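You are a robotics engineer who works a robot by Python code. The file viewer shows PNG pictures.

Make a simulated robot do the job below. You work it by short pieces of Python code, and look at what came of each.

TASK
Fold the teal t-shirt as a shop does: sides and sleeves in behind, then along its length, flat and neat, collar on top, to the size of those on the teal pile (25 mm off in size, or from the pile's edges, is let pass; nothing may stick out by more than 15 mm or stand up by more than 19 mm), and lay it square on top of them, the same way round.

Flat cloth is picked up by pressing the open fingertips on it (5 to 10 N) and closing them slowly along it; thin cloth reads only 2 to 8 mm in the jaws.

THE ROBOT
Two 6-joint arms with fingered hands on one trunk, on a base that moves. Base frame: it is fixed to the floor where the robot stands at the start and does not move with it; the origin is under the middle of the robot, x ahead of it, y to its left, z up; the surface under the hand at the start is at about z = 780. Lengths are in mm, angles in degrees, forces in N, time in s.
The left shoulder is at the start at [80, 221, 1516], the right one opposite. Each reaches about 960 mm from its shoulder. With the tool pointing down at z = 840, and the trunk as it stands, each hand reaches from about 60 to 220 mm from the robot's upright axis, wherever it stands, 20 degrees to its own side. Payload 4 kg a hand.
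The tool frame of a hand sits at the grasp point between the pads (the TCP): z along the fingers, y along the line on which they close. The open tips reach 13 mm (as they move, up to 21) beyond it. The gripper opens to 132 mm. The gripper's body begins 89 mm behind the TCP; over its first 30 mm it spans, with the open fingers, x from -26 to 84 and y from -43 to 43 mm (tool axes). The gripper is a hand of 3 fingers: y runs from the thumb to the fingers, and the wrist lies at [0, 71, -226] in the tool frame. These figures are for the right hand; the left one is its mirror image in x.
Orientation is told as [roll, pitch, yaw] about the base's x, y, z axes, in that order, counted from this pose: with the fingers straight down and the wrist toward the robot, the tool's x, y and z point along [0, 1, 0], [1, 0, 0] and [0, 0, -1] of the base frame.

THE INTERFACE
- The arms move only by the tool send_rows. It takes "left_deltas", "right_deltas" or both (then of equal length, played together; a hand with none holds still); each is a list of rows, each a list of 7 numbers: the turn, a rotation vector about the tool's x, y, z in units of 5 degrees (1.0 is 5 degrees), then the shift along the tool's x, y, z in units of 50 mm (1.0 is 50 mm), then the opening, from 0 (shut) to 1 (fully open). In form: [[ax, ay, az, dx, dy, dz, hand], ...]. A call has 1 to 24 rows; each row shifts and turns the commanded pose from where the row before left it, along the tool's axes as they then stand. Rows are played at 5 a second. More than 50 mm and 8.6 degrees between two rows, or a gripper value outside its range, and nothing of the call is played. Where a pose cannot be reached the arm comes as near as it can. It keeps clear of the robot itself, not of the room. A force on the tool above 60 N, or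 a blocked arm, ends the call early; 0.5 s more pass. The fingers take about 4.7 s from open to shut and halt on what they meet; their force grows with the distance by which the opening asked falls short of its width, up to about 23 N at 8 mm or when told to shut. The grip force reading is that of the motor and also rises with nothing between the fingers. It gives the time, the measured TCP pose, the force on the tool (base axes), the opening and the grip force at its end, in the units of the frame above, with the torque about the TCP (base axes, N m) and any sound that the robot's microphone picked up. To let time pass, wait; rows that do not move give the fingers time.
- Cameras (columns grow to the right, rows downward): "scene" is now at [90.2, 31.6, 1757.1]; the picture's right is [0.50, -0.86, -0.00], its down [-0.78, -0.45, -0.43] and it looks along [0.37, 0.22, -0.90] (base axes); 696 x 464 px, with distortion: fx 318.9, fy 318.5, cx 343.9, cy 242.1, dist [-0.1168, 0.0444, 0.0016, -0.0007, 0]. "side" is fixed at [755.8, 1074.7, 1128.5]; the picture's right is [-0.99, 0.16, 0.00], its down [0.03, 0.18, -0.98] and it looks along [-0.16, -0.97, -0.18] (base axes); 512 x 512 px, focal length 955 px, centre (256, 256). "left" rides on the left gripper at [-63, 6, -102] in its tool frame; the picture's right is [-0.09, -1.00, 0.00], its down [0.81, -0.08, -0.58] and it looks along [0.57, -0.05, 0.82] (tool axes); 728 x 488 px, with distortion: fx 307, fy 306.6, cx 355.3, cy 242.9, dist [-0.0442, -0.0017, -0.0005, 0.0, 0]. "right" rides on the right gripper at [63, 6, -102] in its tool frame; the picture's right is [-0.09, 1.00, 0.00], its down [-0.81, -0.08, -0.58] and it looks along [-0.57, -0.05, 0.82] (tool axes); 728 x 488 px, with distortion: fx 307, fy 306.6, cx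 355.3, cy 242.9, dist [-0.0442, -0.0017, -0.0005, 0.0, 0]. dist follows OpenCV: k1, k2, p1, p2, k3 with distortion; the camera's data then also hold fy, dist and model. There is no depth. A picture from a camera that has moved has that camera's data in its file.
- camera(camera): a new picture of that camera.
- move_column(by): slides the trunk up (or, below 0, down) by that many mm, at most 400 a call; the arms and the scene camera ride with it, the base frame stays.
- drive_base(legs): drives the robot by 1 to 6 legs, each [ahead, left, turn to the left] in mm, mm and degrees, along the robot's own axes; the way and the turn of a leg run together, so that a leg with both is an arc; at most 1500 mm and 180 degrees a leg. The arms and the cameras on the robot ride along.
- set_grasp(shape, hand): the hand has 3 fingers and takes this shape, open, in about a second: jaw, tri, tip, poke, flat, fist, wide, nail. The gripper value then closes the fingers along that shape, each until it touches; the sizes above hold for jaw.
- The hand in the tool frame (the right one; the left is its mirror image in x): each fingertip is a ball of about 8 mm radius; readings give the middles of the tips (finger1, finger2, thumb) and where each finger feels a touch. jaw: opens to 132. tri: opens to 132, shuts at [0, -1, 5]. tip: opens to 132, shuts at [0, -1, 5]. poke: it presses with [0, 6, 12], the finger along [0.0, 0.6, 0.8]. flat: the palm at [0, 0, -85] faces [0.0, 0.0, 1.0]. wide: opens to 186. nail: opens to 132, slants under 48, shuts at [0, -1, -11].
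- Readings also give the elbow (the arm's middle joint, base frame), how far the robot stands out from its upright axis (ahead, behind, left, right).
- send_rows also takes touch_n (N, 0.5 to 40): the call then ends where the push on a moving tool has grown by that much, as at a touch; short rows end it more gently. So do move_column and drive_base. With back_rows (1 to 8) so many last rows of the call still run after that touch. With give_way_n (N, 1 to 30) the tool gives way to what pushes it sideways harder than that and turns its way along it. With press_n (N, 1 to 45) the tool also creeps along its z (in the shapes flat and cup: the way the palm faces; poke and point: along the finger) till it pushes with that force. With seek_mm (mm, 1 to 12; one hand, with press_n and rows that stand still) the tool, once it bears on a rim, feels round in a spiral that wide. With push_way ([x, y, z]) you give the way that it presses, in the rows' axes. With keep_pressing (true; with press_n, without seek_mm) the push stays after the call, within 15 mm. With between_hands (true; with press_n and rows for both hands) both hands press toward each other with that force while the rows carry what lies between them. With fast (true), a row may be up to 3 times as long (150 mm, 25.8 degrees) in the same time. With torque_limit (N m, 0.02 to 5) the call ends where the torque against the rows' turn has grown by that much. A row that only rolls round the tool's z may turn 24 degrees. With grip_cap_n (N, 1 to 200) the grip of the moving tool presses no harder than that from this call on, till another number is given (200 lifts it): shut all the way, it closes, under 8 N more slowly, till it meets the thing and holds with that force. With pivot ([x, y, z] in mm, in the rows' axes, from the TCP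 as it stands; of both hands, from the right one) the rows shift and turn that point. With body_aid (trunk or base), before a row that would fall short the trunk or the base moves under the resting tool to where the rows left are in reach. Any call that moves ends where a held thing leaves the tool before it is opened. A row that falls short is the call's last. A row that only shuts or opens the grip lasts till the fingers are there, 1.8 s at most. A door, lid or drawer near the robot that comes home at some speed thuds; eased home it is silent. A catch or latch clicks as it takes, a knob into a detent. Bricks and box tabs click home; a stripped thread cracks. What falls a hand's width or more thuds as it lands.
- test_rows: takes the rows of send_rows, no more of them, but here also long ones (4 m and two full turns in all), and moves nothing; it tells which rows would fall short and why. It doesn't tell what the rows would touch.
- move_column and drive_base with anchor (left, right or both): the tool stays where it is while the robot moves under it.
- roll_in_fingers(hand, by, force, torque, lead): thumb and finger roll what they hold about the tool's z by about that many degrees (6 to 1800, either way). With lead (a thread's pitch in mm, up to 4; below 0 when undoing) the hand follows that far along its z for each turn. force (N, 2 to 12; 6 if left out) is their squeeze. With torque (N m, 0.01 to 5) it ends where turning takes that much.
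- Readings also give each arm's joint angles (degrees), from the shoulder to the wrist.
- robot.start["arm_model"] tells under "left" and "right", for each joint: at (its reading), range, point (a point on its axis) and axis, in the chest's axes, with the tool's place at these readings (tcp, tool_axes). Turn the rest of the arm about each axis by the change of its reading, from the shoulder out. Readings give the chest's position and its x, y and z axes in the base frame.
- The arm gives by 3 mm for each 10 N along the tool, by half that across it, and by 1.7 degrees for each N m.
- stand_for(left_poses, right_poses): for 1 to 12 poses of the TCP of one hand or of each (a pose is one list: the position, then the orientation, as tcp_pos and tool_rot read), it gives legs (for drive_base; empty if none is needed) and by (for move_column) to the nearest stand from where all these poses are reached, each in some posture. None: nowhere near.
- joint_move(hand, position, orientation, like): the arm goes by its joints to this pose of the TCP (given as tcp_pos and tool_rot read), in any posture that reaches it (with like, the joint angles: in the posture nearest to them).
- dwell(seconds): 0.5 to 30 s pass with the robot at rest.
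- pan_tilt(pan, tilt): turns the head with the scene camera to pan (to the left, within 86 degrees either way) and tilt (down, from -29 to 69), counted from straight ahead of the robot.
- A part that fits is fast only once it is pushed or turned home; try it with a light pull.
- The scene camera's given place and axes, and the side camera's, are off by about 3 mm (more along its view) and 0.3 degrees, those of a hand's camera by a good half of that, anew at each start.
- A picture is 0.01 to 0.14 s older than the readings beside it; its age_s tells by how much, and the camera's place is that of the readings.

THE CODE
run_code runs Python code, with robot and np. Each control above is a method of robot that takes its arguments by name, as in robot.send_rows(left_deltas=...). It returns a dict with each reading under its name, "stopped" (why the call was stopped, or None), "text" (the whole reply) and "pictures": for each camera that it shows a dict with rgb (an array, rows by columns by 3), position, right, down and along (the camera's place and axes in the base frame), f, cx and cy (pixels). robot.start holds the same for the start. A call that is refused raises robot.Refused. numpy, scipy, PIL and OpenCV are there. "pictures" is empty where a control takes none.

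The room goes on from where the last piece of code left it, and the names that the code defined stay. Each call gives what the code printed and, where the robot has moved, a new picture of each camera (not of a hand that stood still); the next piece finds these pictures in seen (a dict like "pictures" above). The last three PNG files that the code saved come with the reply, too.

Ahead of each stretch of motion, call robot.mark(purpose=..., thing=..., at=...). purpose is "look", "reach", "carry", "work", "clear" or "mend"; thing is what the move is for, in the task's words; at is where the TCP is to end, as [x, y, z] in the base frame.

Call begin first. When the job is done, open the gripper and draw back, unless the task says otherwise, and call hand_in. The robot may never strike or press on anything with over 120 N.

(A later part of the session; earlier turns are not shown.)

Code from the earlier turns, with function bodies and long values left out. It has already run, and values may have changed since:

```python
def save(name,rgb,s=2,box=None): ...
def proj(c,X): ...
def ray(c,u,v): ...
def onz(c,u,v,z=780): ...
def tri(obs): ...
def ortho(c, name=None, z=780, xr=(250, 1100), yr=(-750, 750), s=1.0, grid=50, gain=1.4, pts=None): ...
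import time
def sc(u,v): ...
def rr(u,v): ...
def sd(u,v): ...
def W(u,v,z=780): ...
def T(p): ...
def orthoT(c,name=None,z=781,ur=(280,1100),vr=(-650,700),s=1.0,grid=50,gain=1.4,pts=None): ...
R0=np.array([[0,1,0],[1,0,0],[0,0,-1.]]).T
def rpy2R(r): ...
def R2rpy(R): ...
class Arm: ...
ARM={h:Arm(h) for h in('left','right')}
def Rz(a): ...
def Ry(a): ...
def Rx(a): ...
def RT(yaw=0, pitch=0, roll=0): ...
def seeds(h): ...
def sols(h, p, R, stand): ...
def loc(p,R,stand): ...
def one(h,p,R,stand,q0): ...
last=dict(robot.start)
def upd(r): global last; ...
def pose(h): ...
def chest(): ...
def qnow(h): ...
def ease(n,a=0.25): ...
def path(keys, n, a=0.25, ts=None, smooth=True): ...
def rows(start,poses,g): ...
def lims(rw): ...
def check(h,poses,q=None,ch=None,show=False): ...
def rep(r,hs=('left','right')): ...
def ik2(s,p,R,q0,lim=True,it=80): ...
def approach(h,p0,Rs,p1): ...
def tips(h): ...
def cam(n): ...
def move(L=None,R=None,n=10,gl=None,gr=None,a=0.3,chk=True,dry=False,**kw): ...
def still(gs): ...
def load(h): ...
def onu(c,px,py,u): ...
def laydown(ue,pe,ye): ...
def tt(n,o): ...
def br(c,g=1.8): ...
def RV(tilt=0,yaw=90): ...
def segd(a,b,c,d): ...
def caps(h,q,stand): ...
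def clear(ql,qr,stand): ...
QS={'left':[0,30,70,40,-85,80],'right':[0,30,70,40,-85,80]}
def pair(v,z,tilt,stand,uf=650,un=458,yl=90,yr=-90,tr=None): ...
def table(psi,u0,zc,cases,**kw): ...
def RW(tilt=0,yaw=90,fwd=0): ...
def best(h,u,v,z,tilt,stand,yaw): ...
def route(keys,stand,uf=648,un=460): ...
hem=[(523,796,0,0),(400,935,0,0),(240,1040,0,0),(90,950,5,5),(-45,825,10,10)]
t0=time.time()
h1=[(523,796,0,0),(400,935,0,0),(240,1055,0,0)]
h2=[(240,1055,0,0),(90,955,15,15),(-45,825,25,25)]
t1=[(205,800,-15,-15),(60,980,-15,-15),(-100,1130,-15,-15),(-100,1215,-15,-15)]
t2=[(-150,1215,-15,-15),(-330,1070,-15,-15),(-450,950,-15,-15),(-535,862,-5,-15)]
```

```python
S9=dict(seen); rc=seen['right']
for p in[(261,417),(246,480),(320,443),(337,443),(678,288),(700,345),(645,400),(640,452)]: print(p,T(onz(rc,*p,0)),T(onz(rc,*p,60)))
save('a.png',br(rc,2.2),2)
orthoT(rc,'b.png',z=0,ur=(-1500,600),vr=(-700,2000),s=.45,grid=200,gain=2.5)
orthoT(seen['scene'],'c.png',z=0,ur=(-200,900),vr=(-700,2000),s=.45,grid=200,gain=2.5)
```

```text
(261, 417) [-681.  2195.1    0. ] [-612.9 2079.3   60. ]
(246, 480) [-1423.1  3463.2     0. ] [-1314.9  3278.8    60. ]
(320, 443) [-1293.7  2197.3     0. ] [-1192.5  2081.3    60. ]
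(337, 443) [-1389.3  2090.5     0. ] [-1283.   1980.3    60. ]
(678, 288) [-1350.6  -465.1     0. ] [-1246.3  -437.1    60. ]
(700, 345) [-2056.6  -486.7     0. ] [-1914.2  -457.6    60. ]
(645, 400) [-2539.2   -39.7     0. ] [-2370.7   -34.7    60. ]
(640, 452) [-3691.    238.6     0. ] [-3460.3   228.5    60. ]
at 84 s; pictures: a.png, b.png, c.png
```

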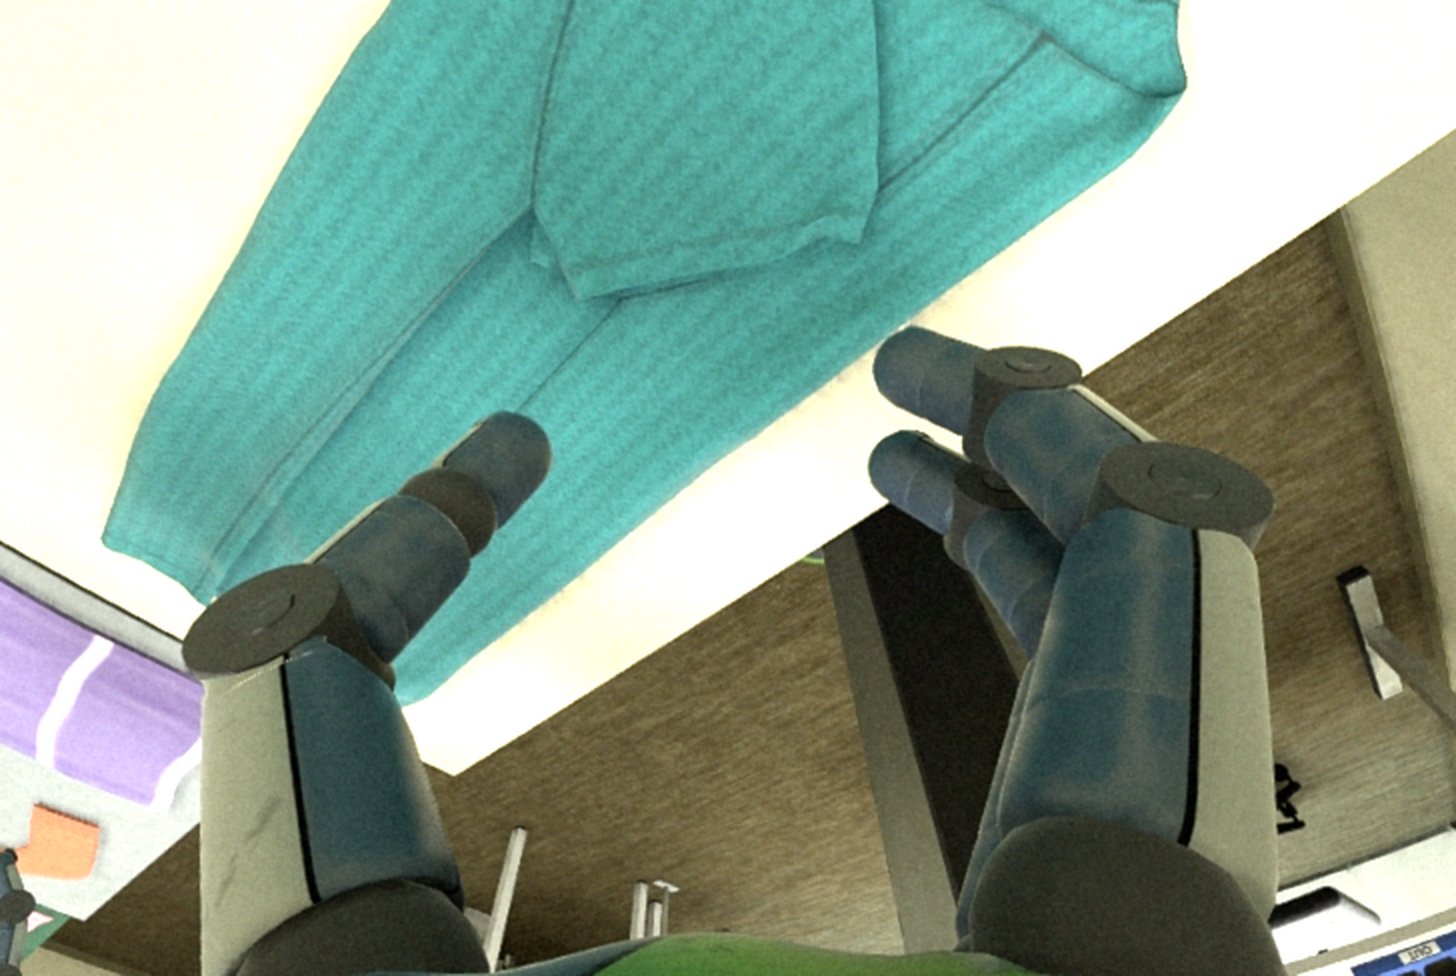

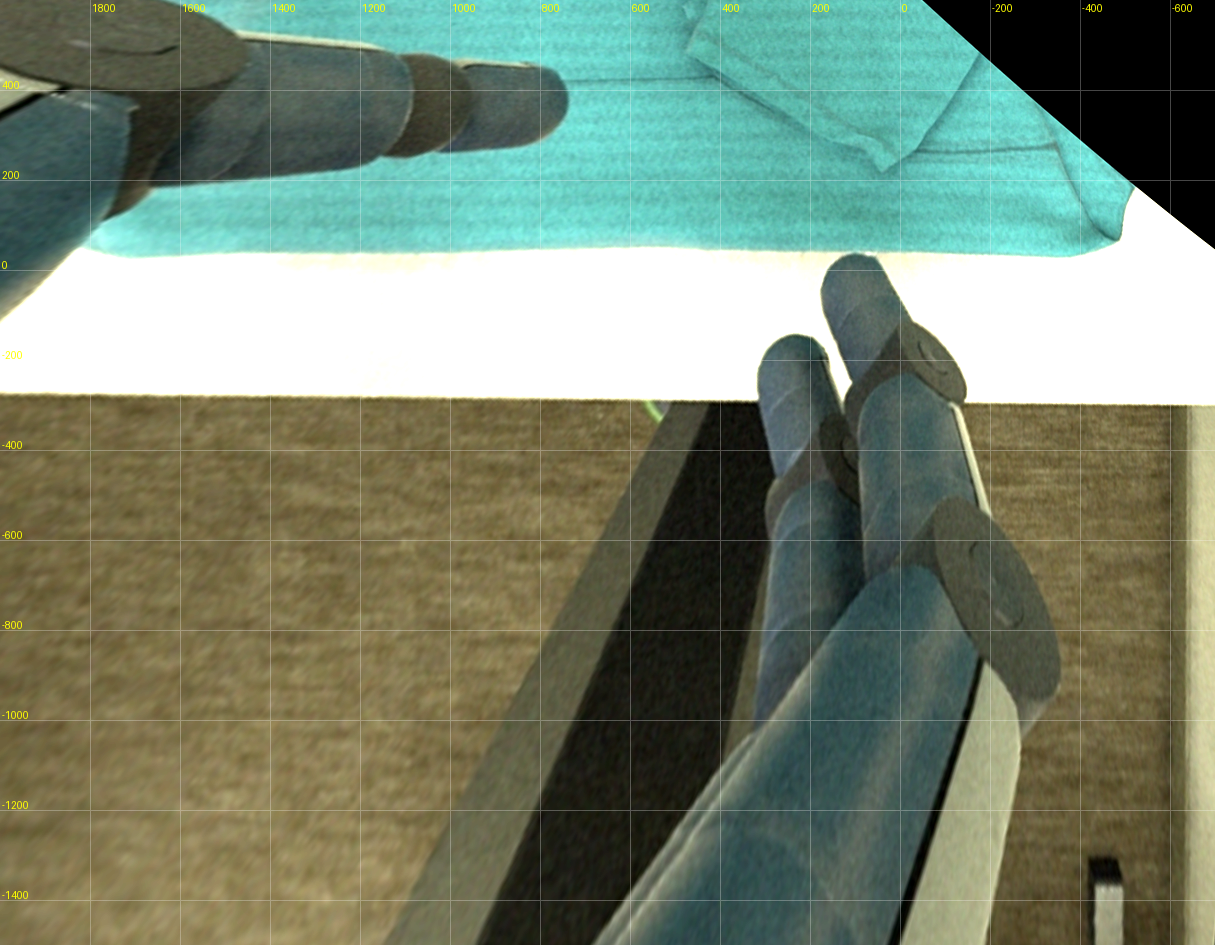

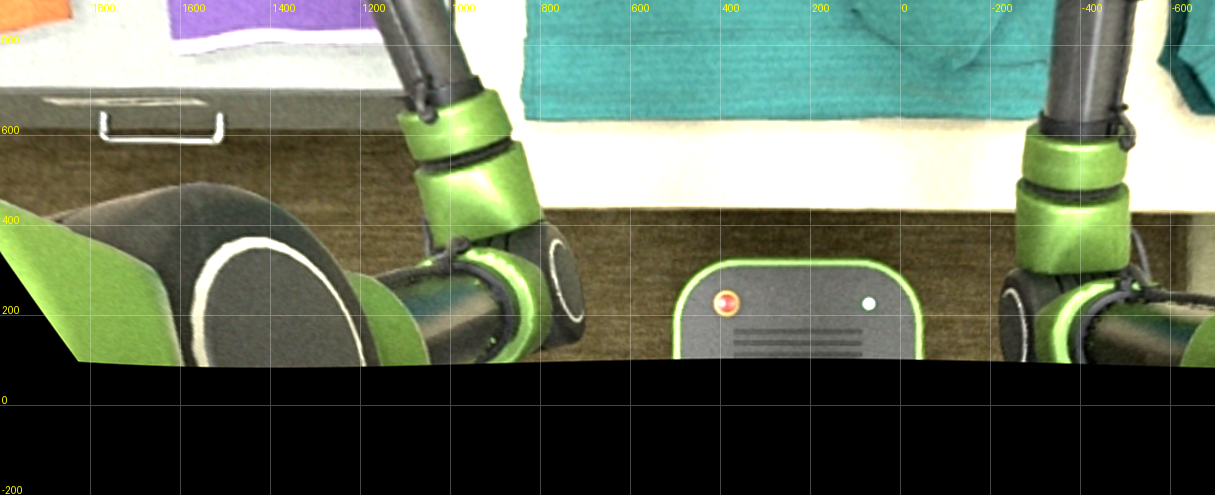

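```python
def base():
    x,y,hd=last['robot x, y, heading']; c,C=chest(); return c[0]-5,c[1],np.degrees(np.arctan2(C[1,0],C[0,0]))
def drive(du,dv,dpsi=0):
    psi=base()[2]; d=Rz(-psi-dpsi/2)@np.array([du,dv,0.])
    if abs(dpsi)>1e-6: a=np.radians(dpsi/2); d=d*a/np.sin(a)
    r=rep(robot.drive_base(legs=[[float(d[0]),float(d[1]),float(dpsi)]])); print('base',np.round(base(),1),chest()[0][2]); return r
def stand(): c,C=chest(); b=base(); return (b[0],b[1],b[2],c[2])
def clearance(pl,pr):
    s=stand(); ql,qr=qnow('left'),qnow('right'); out=[]
    for a,b in zip(pl,pr):
        ql,_=one('left',*a,s,ql); qr,_=one('right',*b,s,qr); out.append(clear(ql,qr,s))
    print('  arm-arm',np.round(min(o[0] for o in out)),'wall',np.round(min(o[1] for o in out)))
def go(KL,KR,n,gl,gr,a=.25,ts=None,run=True,**kw):
    pl=path([pose('left')]+KL,n,a=a,ts=ts);pr=path([pose('right')]+KR,n,a=a,ts=ts)
    check('left',pl);check('right',pr);clearance(pl,pr)
    rl,rr_=rows(pose('left'),pl,gl),rows(pose('right'),pr,gr); print('  lims',lims(rl),lims(rr_))
    t=robot.test_rows(left_deltas=rl,right_deltas=rr_)['text']
    if not t.startswith('every row'): print('NOT RUN:',[l[:330] for l in t.split('\n') if 'fingertips' not in l]); return None
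    if run: return rep(robot.send_rows(left_deltas=rl,right_deltas=rr_,**kw))
    print('  in reach')
robot.mark(purpose="reach",thing="teal t-shirt",at=[float(x) for x in W(645,523,800)])
r=drive(0,256,-22)
if r['stopped'] is None:
    go([((660,545,910),RW(0,115)),((645,523,840),RW(0,90))],[((450,400,920),RW(0,-110)),((462,523,840),RW(0,-90))],16,np.linspace(.3,.36,16),np.linspace(.5,.36,16),run=False)
```

```text
t 86.3 stopped: None
  left uvz [ 692.2  566.4 1009.1] toolz [ 16.  -6. -99.] tooly [-87.  46. -17.] F [ 1.3 -0.1 -1.1] w 38.9 gf 0.0 q [ 14.   2. 115.  15. -70. 161.]
  right uvz [ 447.   190.3 1008. ] toolz [   0.   -0. -100.] tooly [-86. -51.  -0.] F [-0.1 -0.2 -0.3] w 65.5 gf 0.1 q [ -4.  -2. 122.  29. -91. 140.]
base [ 64.3 493.3 -22. ] 1470.2
left err 0.0 margin 12.3 max dq 5.1 end q [ 12.   7.  83.  39. -84.  98.]
right err 0.0 margin 24.2 max dq 5.4 end q [-48.  10.  79.  37. -73. 110.]
  arm-arm 43.0 wall 718.0
  lims (np.float64(4.8), np.float64(14.4)) (np.float64(4.9), np.float64(28.8))
  in reach
at 86 s; pictures: scene, right, left, side
```

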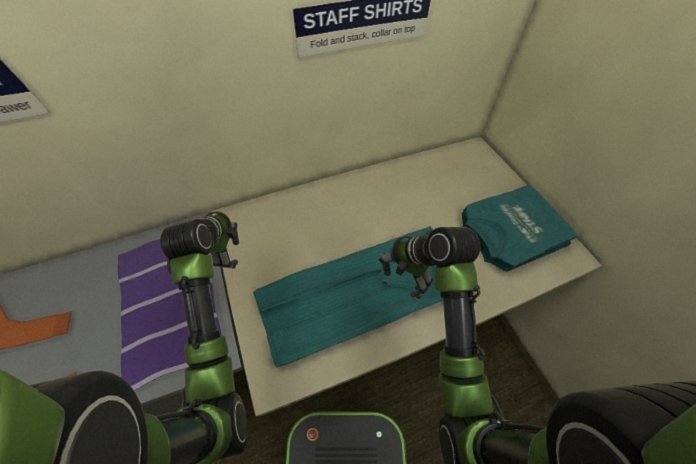

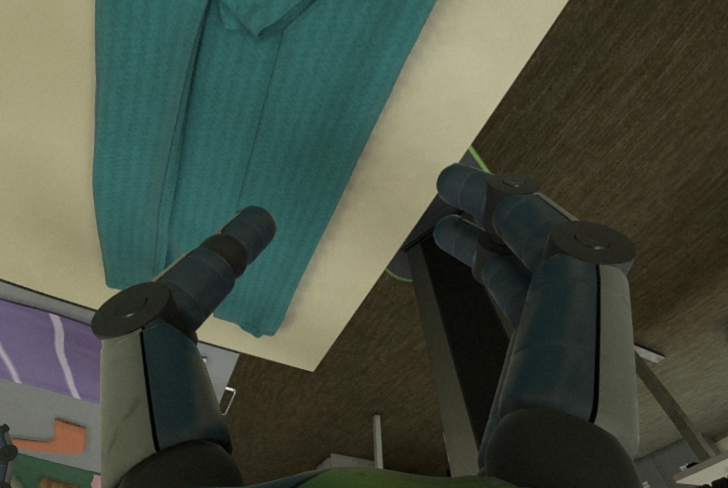

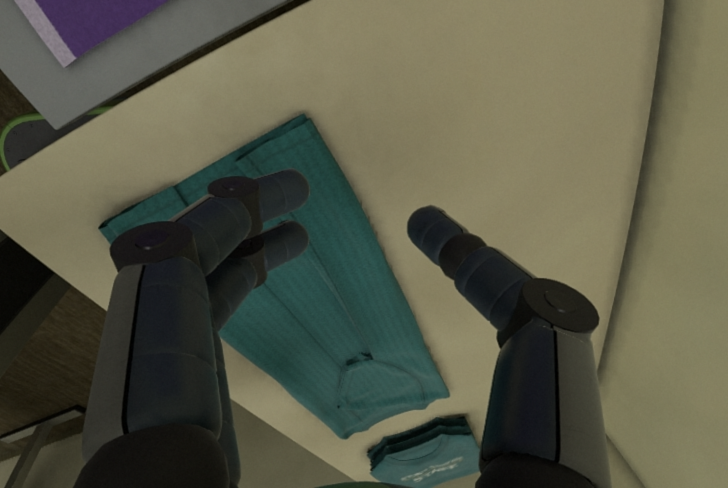

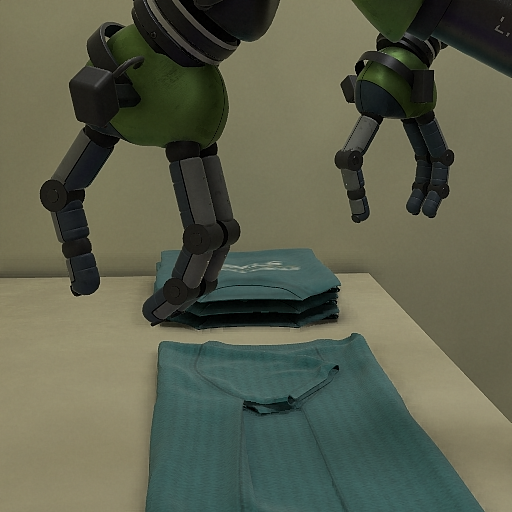

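```python
S10=dict(seen)
r=go([((660,545,910),RW(0,115)),((645,523,835),RW(1.1,90))],[((450,400,920),RW(0,-110)),((462,523,835),RW(-1.1,-90))],16,np.linspace(.3,.36,16),np.linspace(.5,.36,16))
cl,cr=cam('left'),cam('right')
orthoT(cl,'a.png',z=787,ur=(400,740),vr=(400,640),s=3,grid=25,pts=[[t] for t in tips('left')])
orthoT(cr,'b.png',z=787,ur=(360,700),vr=(400,640),s=3,grid=25,pts=[[t] for t in tips('right')])
print(tips('left'),tips('right'))
```

```text
left err 0.0 margin 12.3 max dq 5.0 end q [ 11.   7.  82.  38. -83.  98.]
right err 0.0 margin 24.2 max dq 5.6 end q [-48.  11.  78.  36. -73. 110.]
  arm-arm 43.0 wall 718.0
  lims (np.float64(4.8), np.float64(15.3)) (np.float64(5.0), np.float64(29.0))
t 90.8 stopped: None
  left uvz [644.7 521.8 835.1] toolz [   0.    2. -100.] tooly [ -0. 100.   2.] F [-0.2  0.2 -0.4] w 45.4 gf 0.1 q [ 11.   7.  83.  38. -83.  98.]
  right uvz [461.1 521.9 835.3] toolz [  -0.   -2. -100.] tooly [   0. -100.    2.] F [-0.1 -0.   0.1] w 48.0 gf 0.1 q [-48.  11.  78.  36. -73. 110.]
[array([656.8, 553. , 830. ]), array([632.7, 553.3, 830.3]), array([644.7, 490.1, 829.9])] [array([472.9, 490.2, 830.8]), array([449.1, 490. , 830.9]), array([461.1, 553.1, 829.9])]
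at 91 s; pictures: scene, right, left, side, a.png, b.png
```

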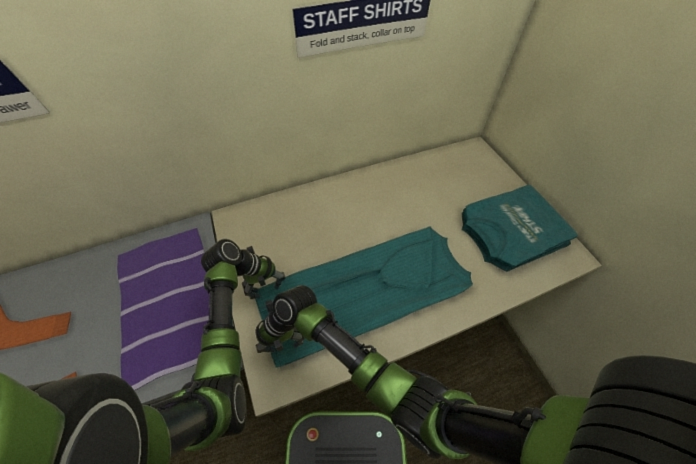

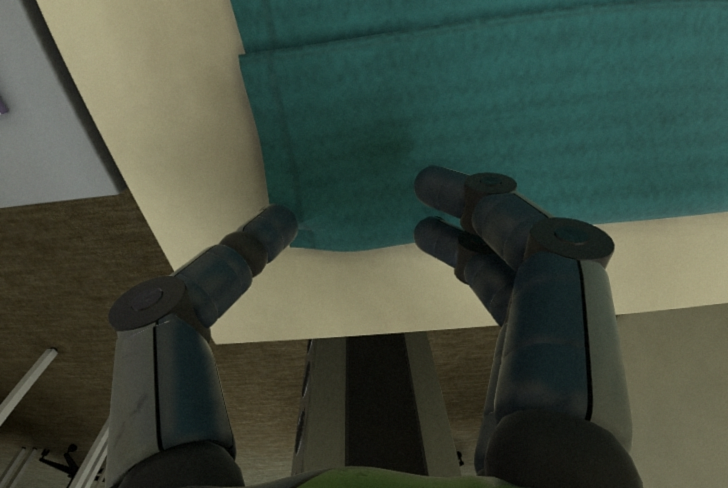

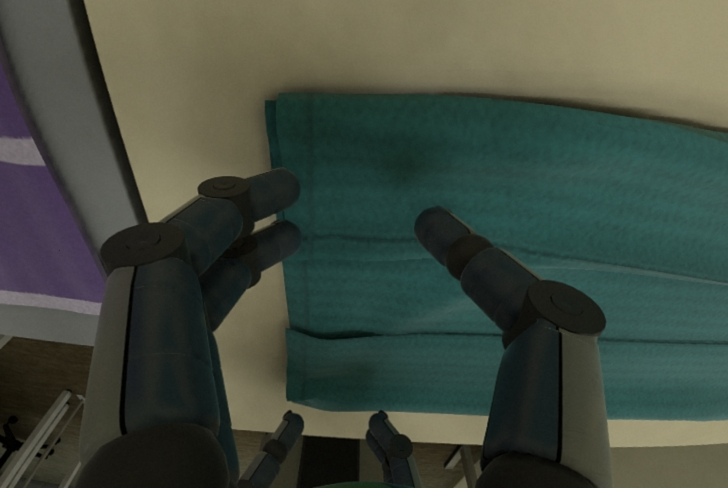

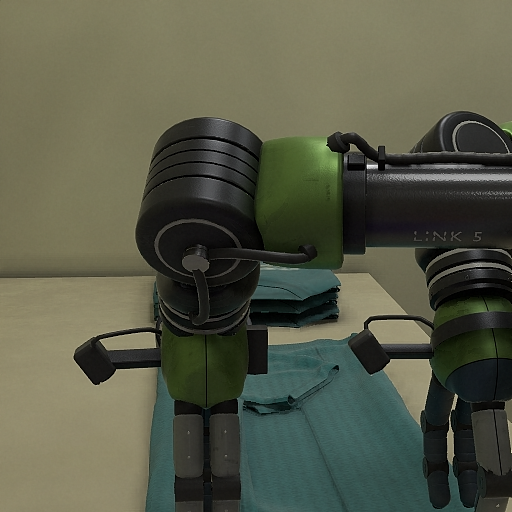

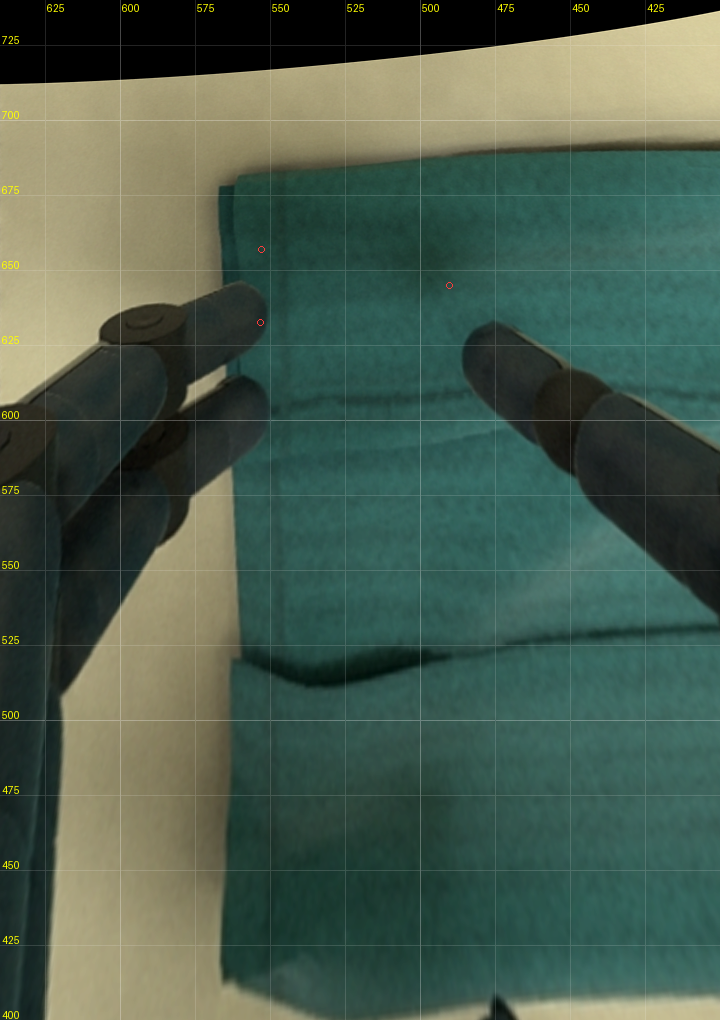

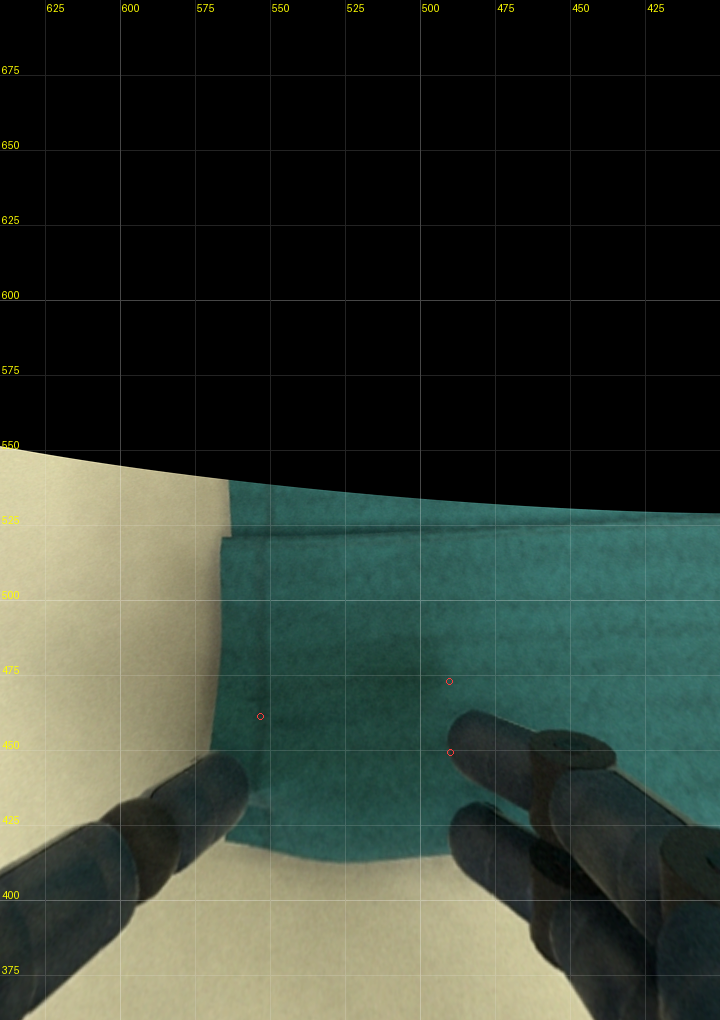

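```python
r=go([((645,524.5,802),RW(1.1,90))],[((463,526,802),RW(-1.1,-90))],4,.36,.36)
if r and r['stopped'] is None:
    robot.mark(purpose="work",thing="teal t-shirt",at=[float(x) for x in W(645,506,796)])
    gs=[.36-.025*k for k in range(1,15)]
    def pinch(sg): return still([.36]*5)+[[0,0,0,0,(sg*1.7/50 if k<11 else 0),0,g] for k,g in enumerate(gs)]+still([0,0,0])
    r=rep(robot.send_rows(left_deltas=pinch(-1),right_deltas=pinch(1),press_n=8)); load('left');load('right')
    save('a.png',br(cam('left')),3,(180,60,580,440)); save('b.png',br(cam('right')),3,(180,30,580,330))
    orthoT(cam('scene'),'c.png',z=785,ur=(350,750),vr=(-200,650),s=1.6)
```

```text
left err 0.0 margin 32.6 max dq 2.1 end q [ 12.   8.  76.  39. -79.  94.]
right err 0.0 margin 42.7 max dq 2.4 end q [-49.  12.  71.  37. -68. 107.]
  arm-arm 42.0 wall 828.0
  lims (np.float64(0.0), np.float64(10.1)) (np.float64(0.1), np.float64(10.3))
t 92.0 stopped: None
  left uvz [644.5 524.4 802.1] toolz [   0.    2. -100.] tooly [ -0. 100.   2.] F [ 0.1  0.3 -0.4] w 45.4 gf 0.0 q [ 12.   8.  76.  39. -78.  94.]
  right uvz [463.3 525.5 801.9] toolz [   0.   -2. -100.] tooly [  -1. -100.    2.] F [-0.4  0.2  0.4] w 48.0 gf 0.1 q [-49.  12.  70.  37. -67. 107.]
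t 96.8 stopped: None
  left uvz [645.6 506.  796. ] toolz [   0.    2. -100.] tooly [ -0. 100.   2.] F [-1.4  2.1  8.4] w 13.7 gf 23.0 q [  9.   9.  73.  39. -76.  95.]
  right uvz [463.9 507.8 795.6] toolz [   1.   -2. -100.] tooly [  -1. -100.    2.] F [-0.4  2.3  7.2] w 14.9 gf 23.5 q [-46.  11.  70.  38. -68. 104.]
left F tool [ 1.4  2.2 -8.4] T tool [ -63.  -144.4  -42.3] load at tool y 7.5 x -17.3
right F tool [-0.4 -2.1 -7.2] T tool [-62.3 -23.7 -30.9] load at tool y 8.6 x -3.3
at 97 s; pictures: scene, right, left, side, a.png, b.png, c.png
```

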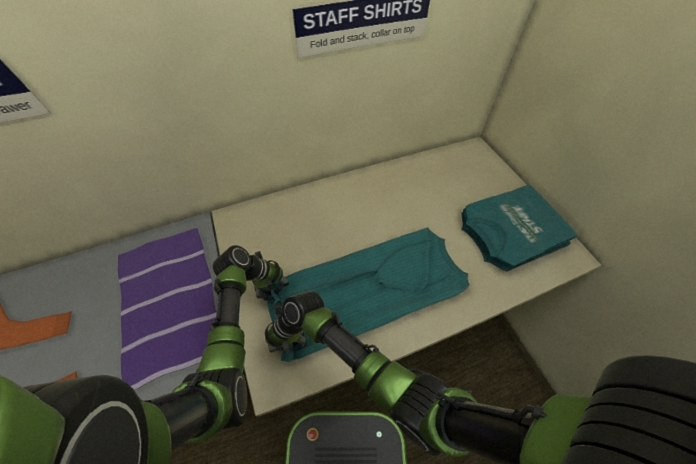

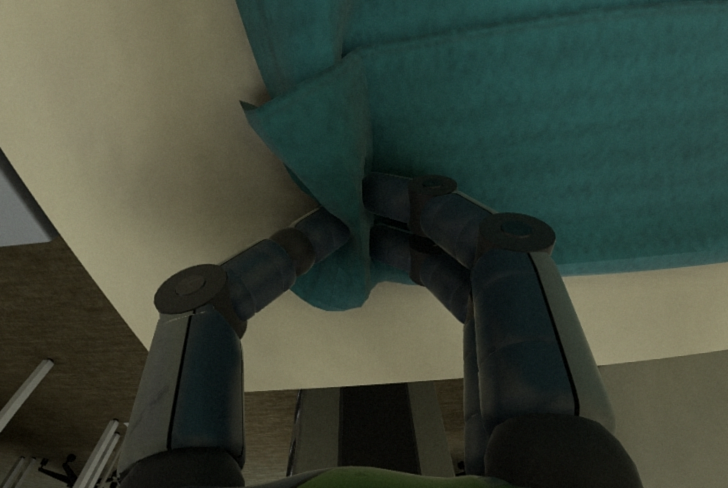

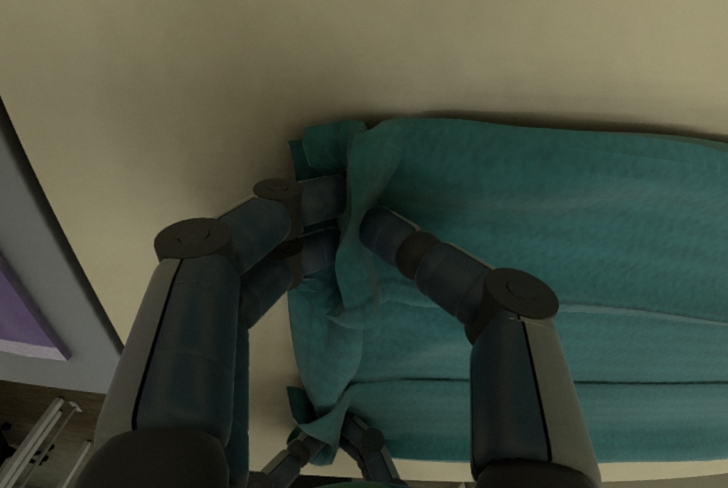

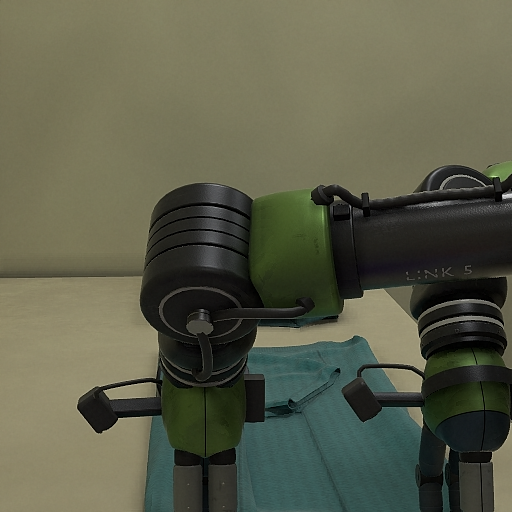

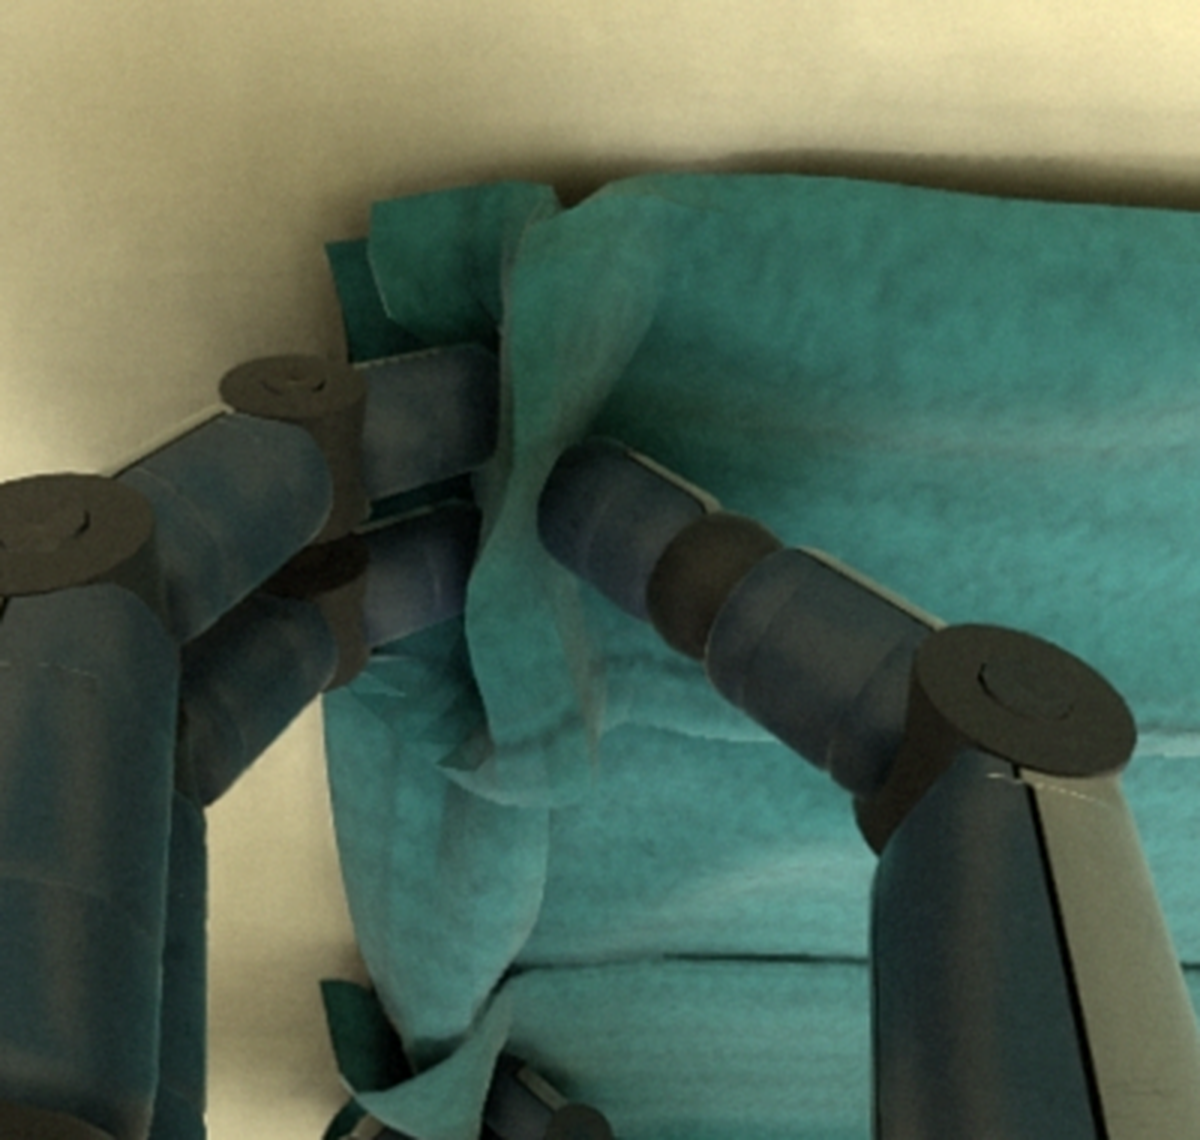

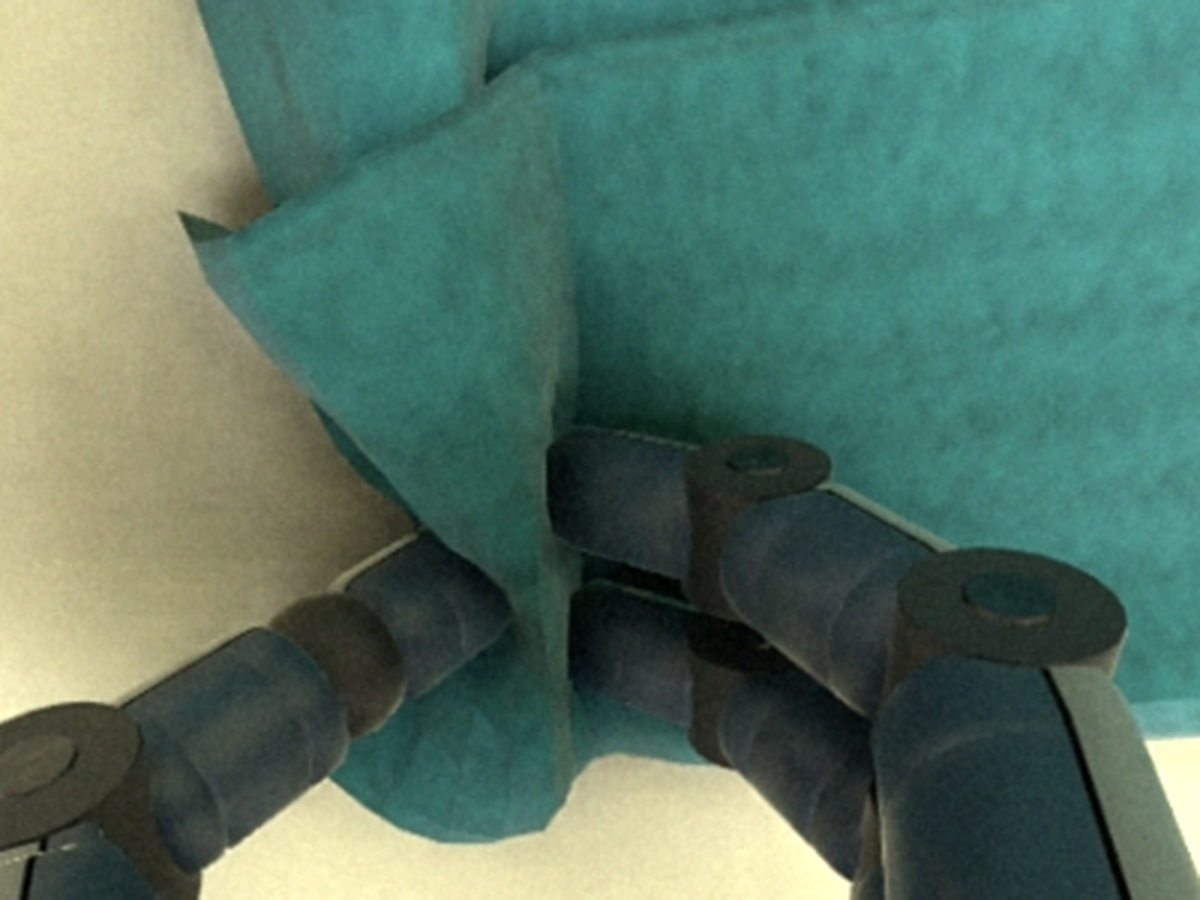

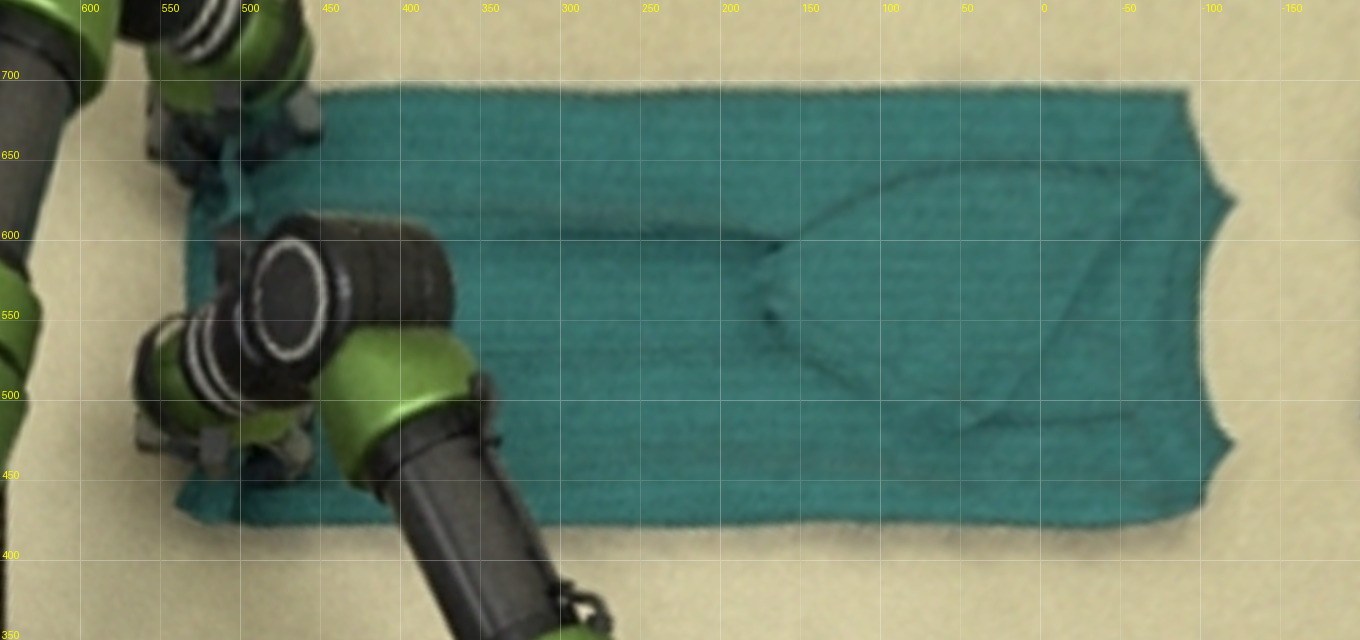

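```python
s=stand(); print(s)
print(route([(507,796,1,-1),(455,880,0,0),(385,985,0,0)],s,645,463))
for du in(0,20):
    s2=(s[0]+du,s[1]-240,s[2],s[3])
    for tl in(5,15,25,35): print(du,tl,route([(145,985,0,0),(70,905,tl/2,tl/2),(-16,818,tl,tl),(-60,818,tl,tl)],s2,645,463))
```

```text
(np.float64(62.750956771503596), np.float64(493.17817049880244), np.float64(-22.014711005941688), np.float64(1470.2))
 | 0 0 d42 | 0 0 d42 | 0 0 d42
0 5  | 0 0 d42 | 0 0 d42 | 0 0 d42 | 8 0 d26
0 15  | 0 0 d42 | 0 0 d42 | 8 0 d26 | 24 0 d-7
0 25  | 0 0 d42 | 0 0 d42 | 24 0 d-7 | None 0 d-36
0 35  | 0 0 d42 | 0 0 d42 | None 0 d-41 | None 8 d-14
20 5  | 0 0 d42 | 0 0 d42 | 0 0 d42 | 8 0 d26
20 15  | 0 0 d42 | 0 0 d42 | 0 0 d42 | 16 0 d9
20 25  | 0 0 d42 | 0 0 d42 | 16 0 d9 | None 0 d-40
20 35  | 0 0 d42 | 0 0 d42 | 40 8 d-27 | None 16 d-8
at 97 s; pictures: none, as the robot has not moved
```

```python
robot.mark(purpose="work",thing="teal t-shirt",at=[float(x) for x in W(646,-10,818)])
r=go([((646,490,835),RW(0,90)),((647,440,910),RW(0,90)),((648,380,992),RW(0,90))],[((463,491,835),RW(0,-90)),((462,441,910),RW(0,-90)),((461,381,992),RW(0,-90))],14,0,0)
orthoT(cam('scene'),'c.png',z=785,ur=(350,750),vr=(-200,650),s=1.6)
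```

```text
left err 0.0 margin 23.5 max dq 2.9 end q [ -5.  17.  95.  35. -91. 125.]
right err 0.0 margin 9.6 max dq 4.2 end q [ -29.    7.  109.   42. -105.  113.]
  arm-arm 42.0 wall 828.0
  lims (np.float64(0.4), np.float64(20.5)) (np.float64(0.5), np.float64(20.6))
t 100.1 stopped: None
  left uvz [647.8 379.2 987.3] toolz [  -1.    0. -100.] tooly [ -0. 100.   0.] F [-0.8  0.4 -1.1] w 13.0 gf 23.0 q [ -5.  17.  95.  35. -91. 125.]
  right uvz [461.5 379.5 988.5] toolz [  -1.   -0. -100.] tooly [   0. -100.    0.] F [ 0.3  0.1 -0.5] w 14.6 gf 22.6 q [ -29.    7.  109.   41. -105.  112.]
at 100 s; pictures: scene, right, left, side, c.png
```

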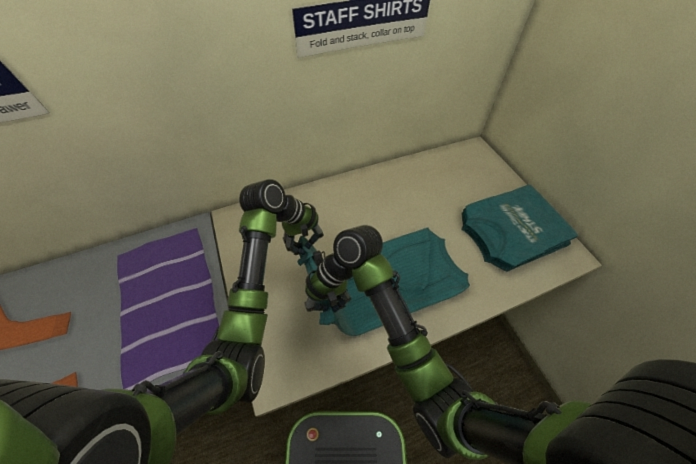

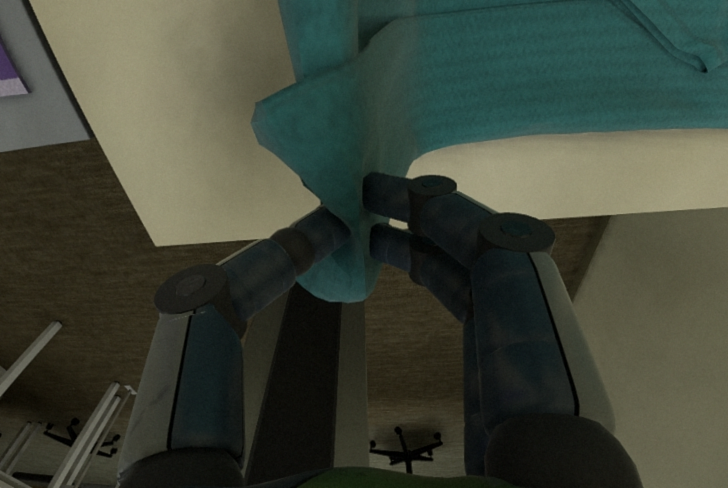

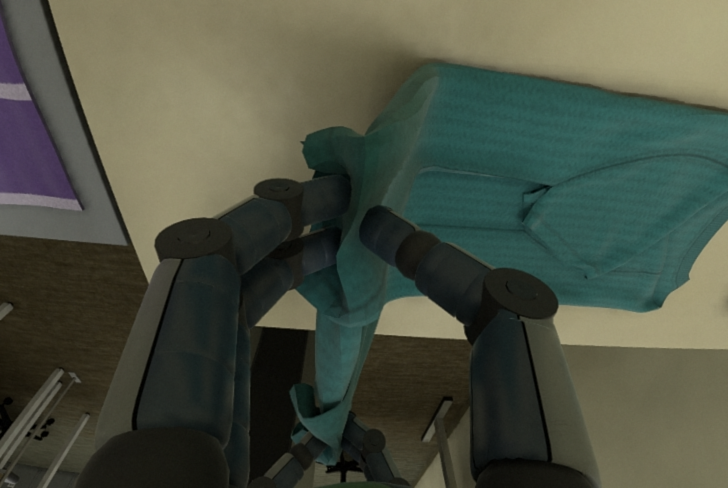

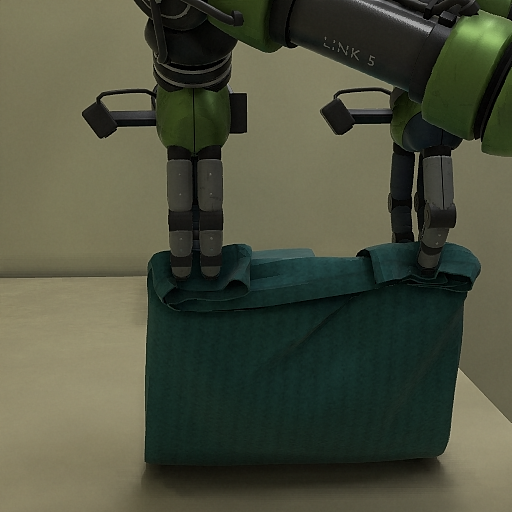

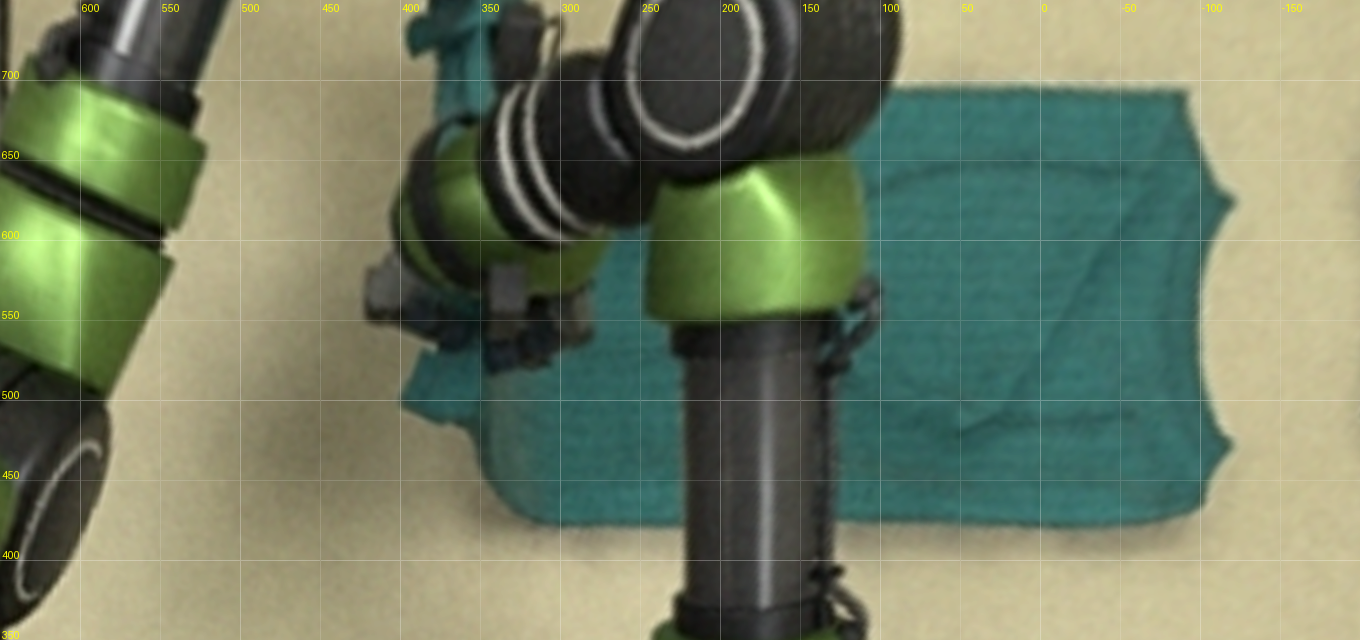

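```python
r=drive(0,-230,0)
orthoT(cam('scene'),'c.png',z=785,ur=(350,750),vr=(-200,650),s=1.6)
```

```text
t 103.1 stopped: None
  left uvz [646.3 149.5 987.7] toolz [  -1.    0. -100.] tooly [ -0. 100.   0.] F [-0.8  0.1  0. ] w 13.0 gf 22.7 q [ -5.  17.  95.  35. -91. 125.]
  right uvz [459.8 148.9 988.5] toolz [  -1.   -0. -100.] tooly [   1. -100.    0.] F [ 0.3  0.2 -0.2] w 14.6 gf 23.1 q [ -29.    6.  109.   41. -105.  112.]
base [ 63.  259.4 -21.7] 1470.2
at 103 s; pictures: scene, right, left, side, c.png
```

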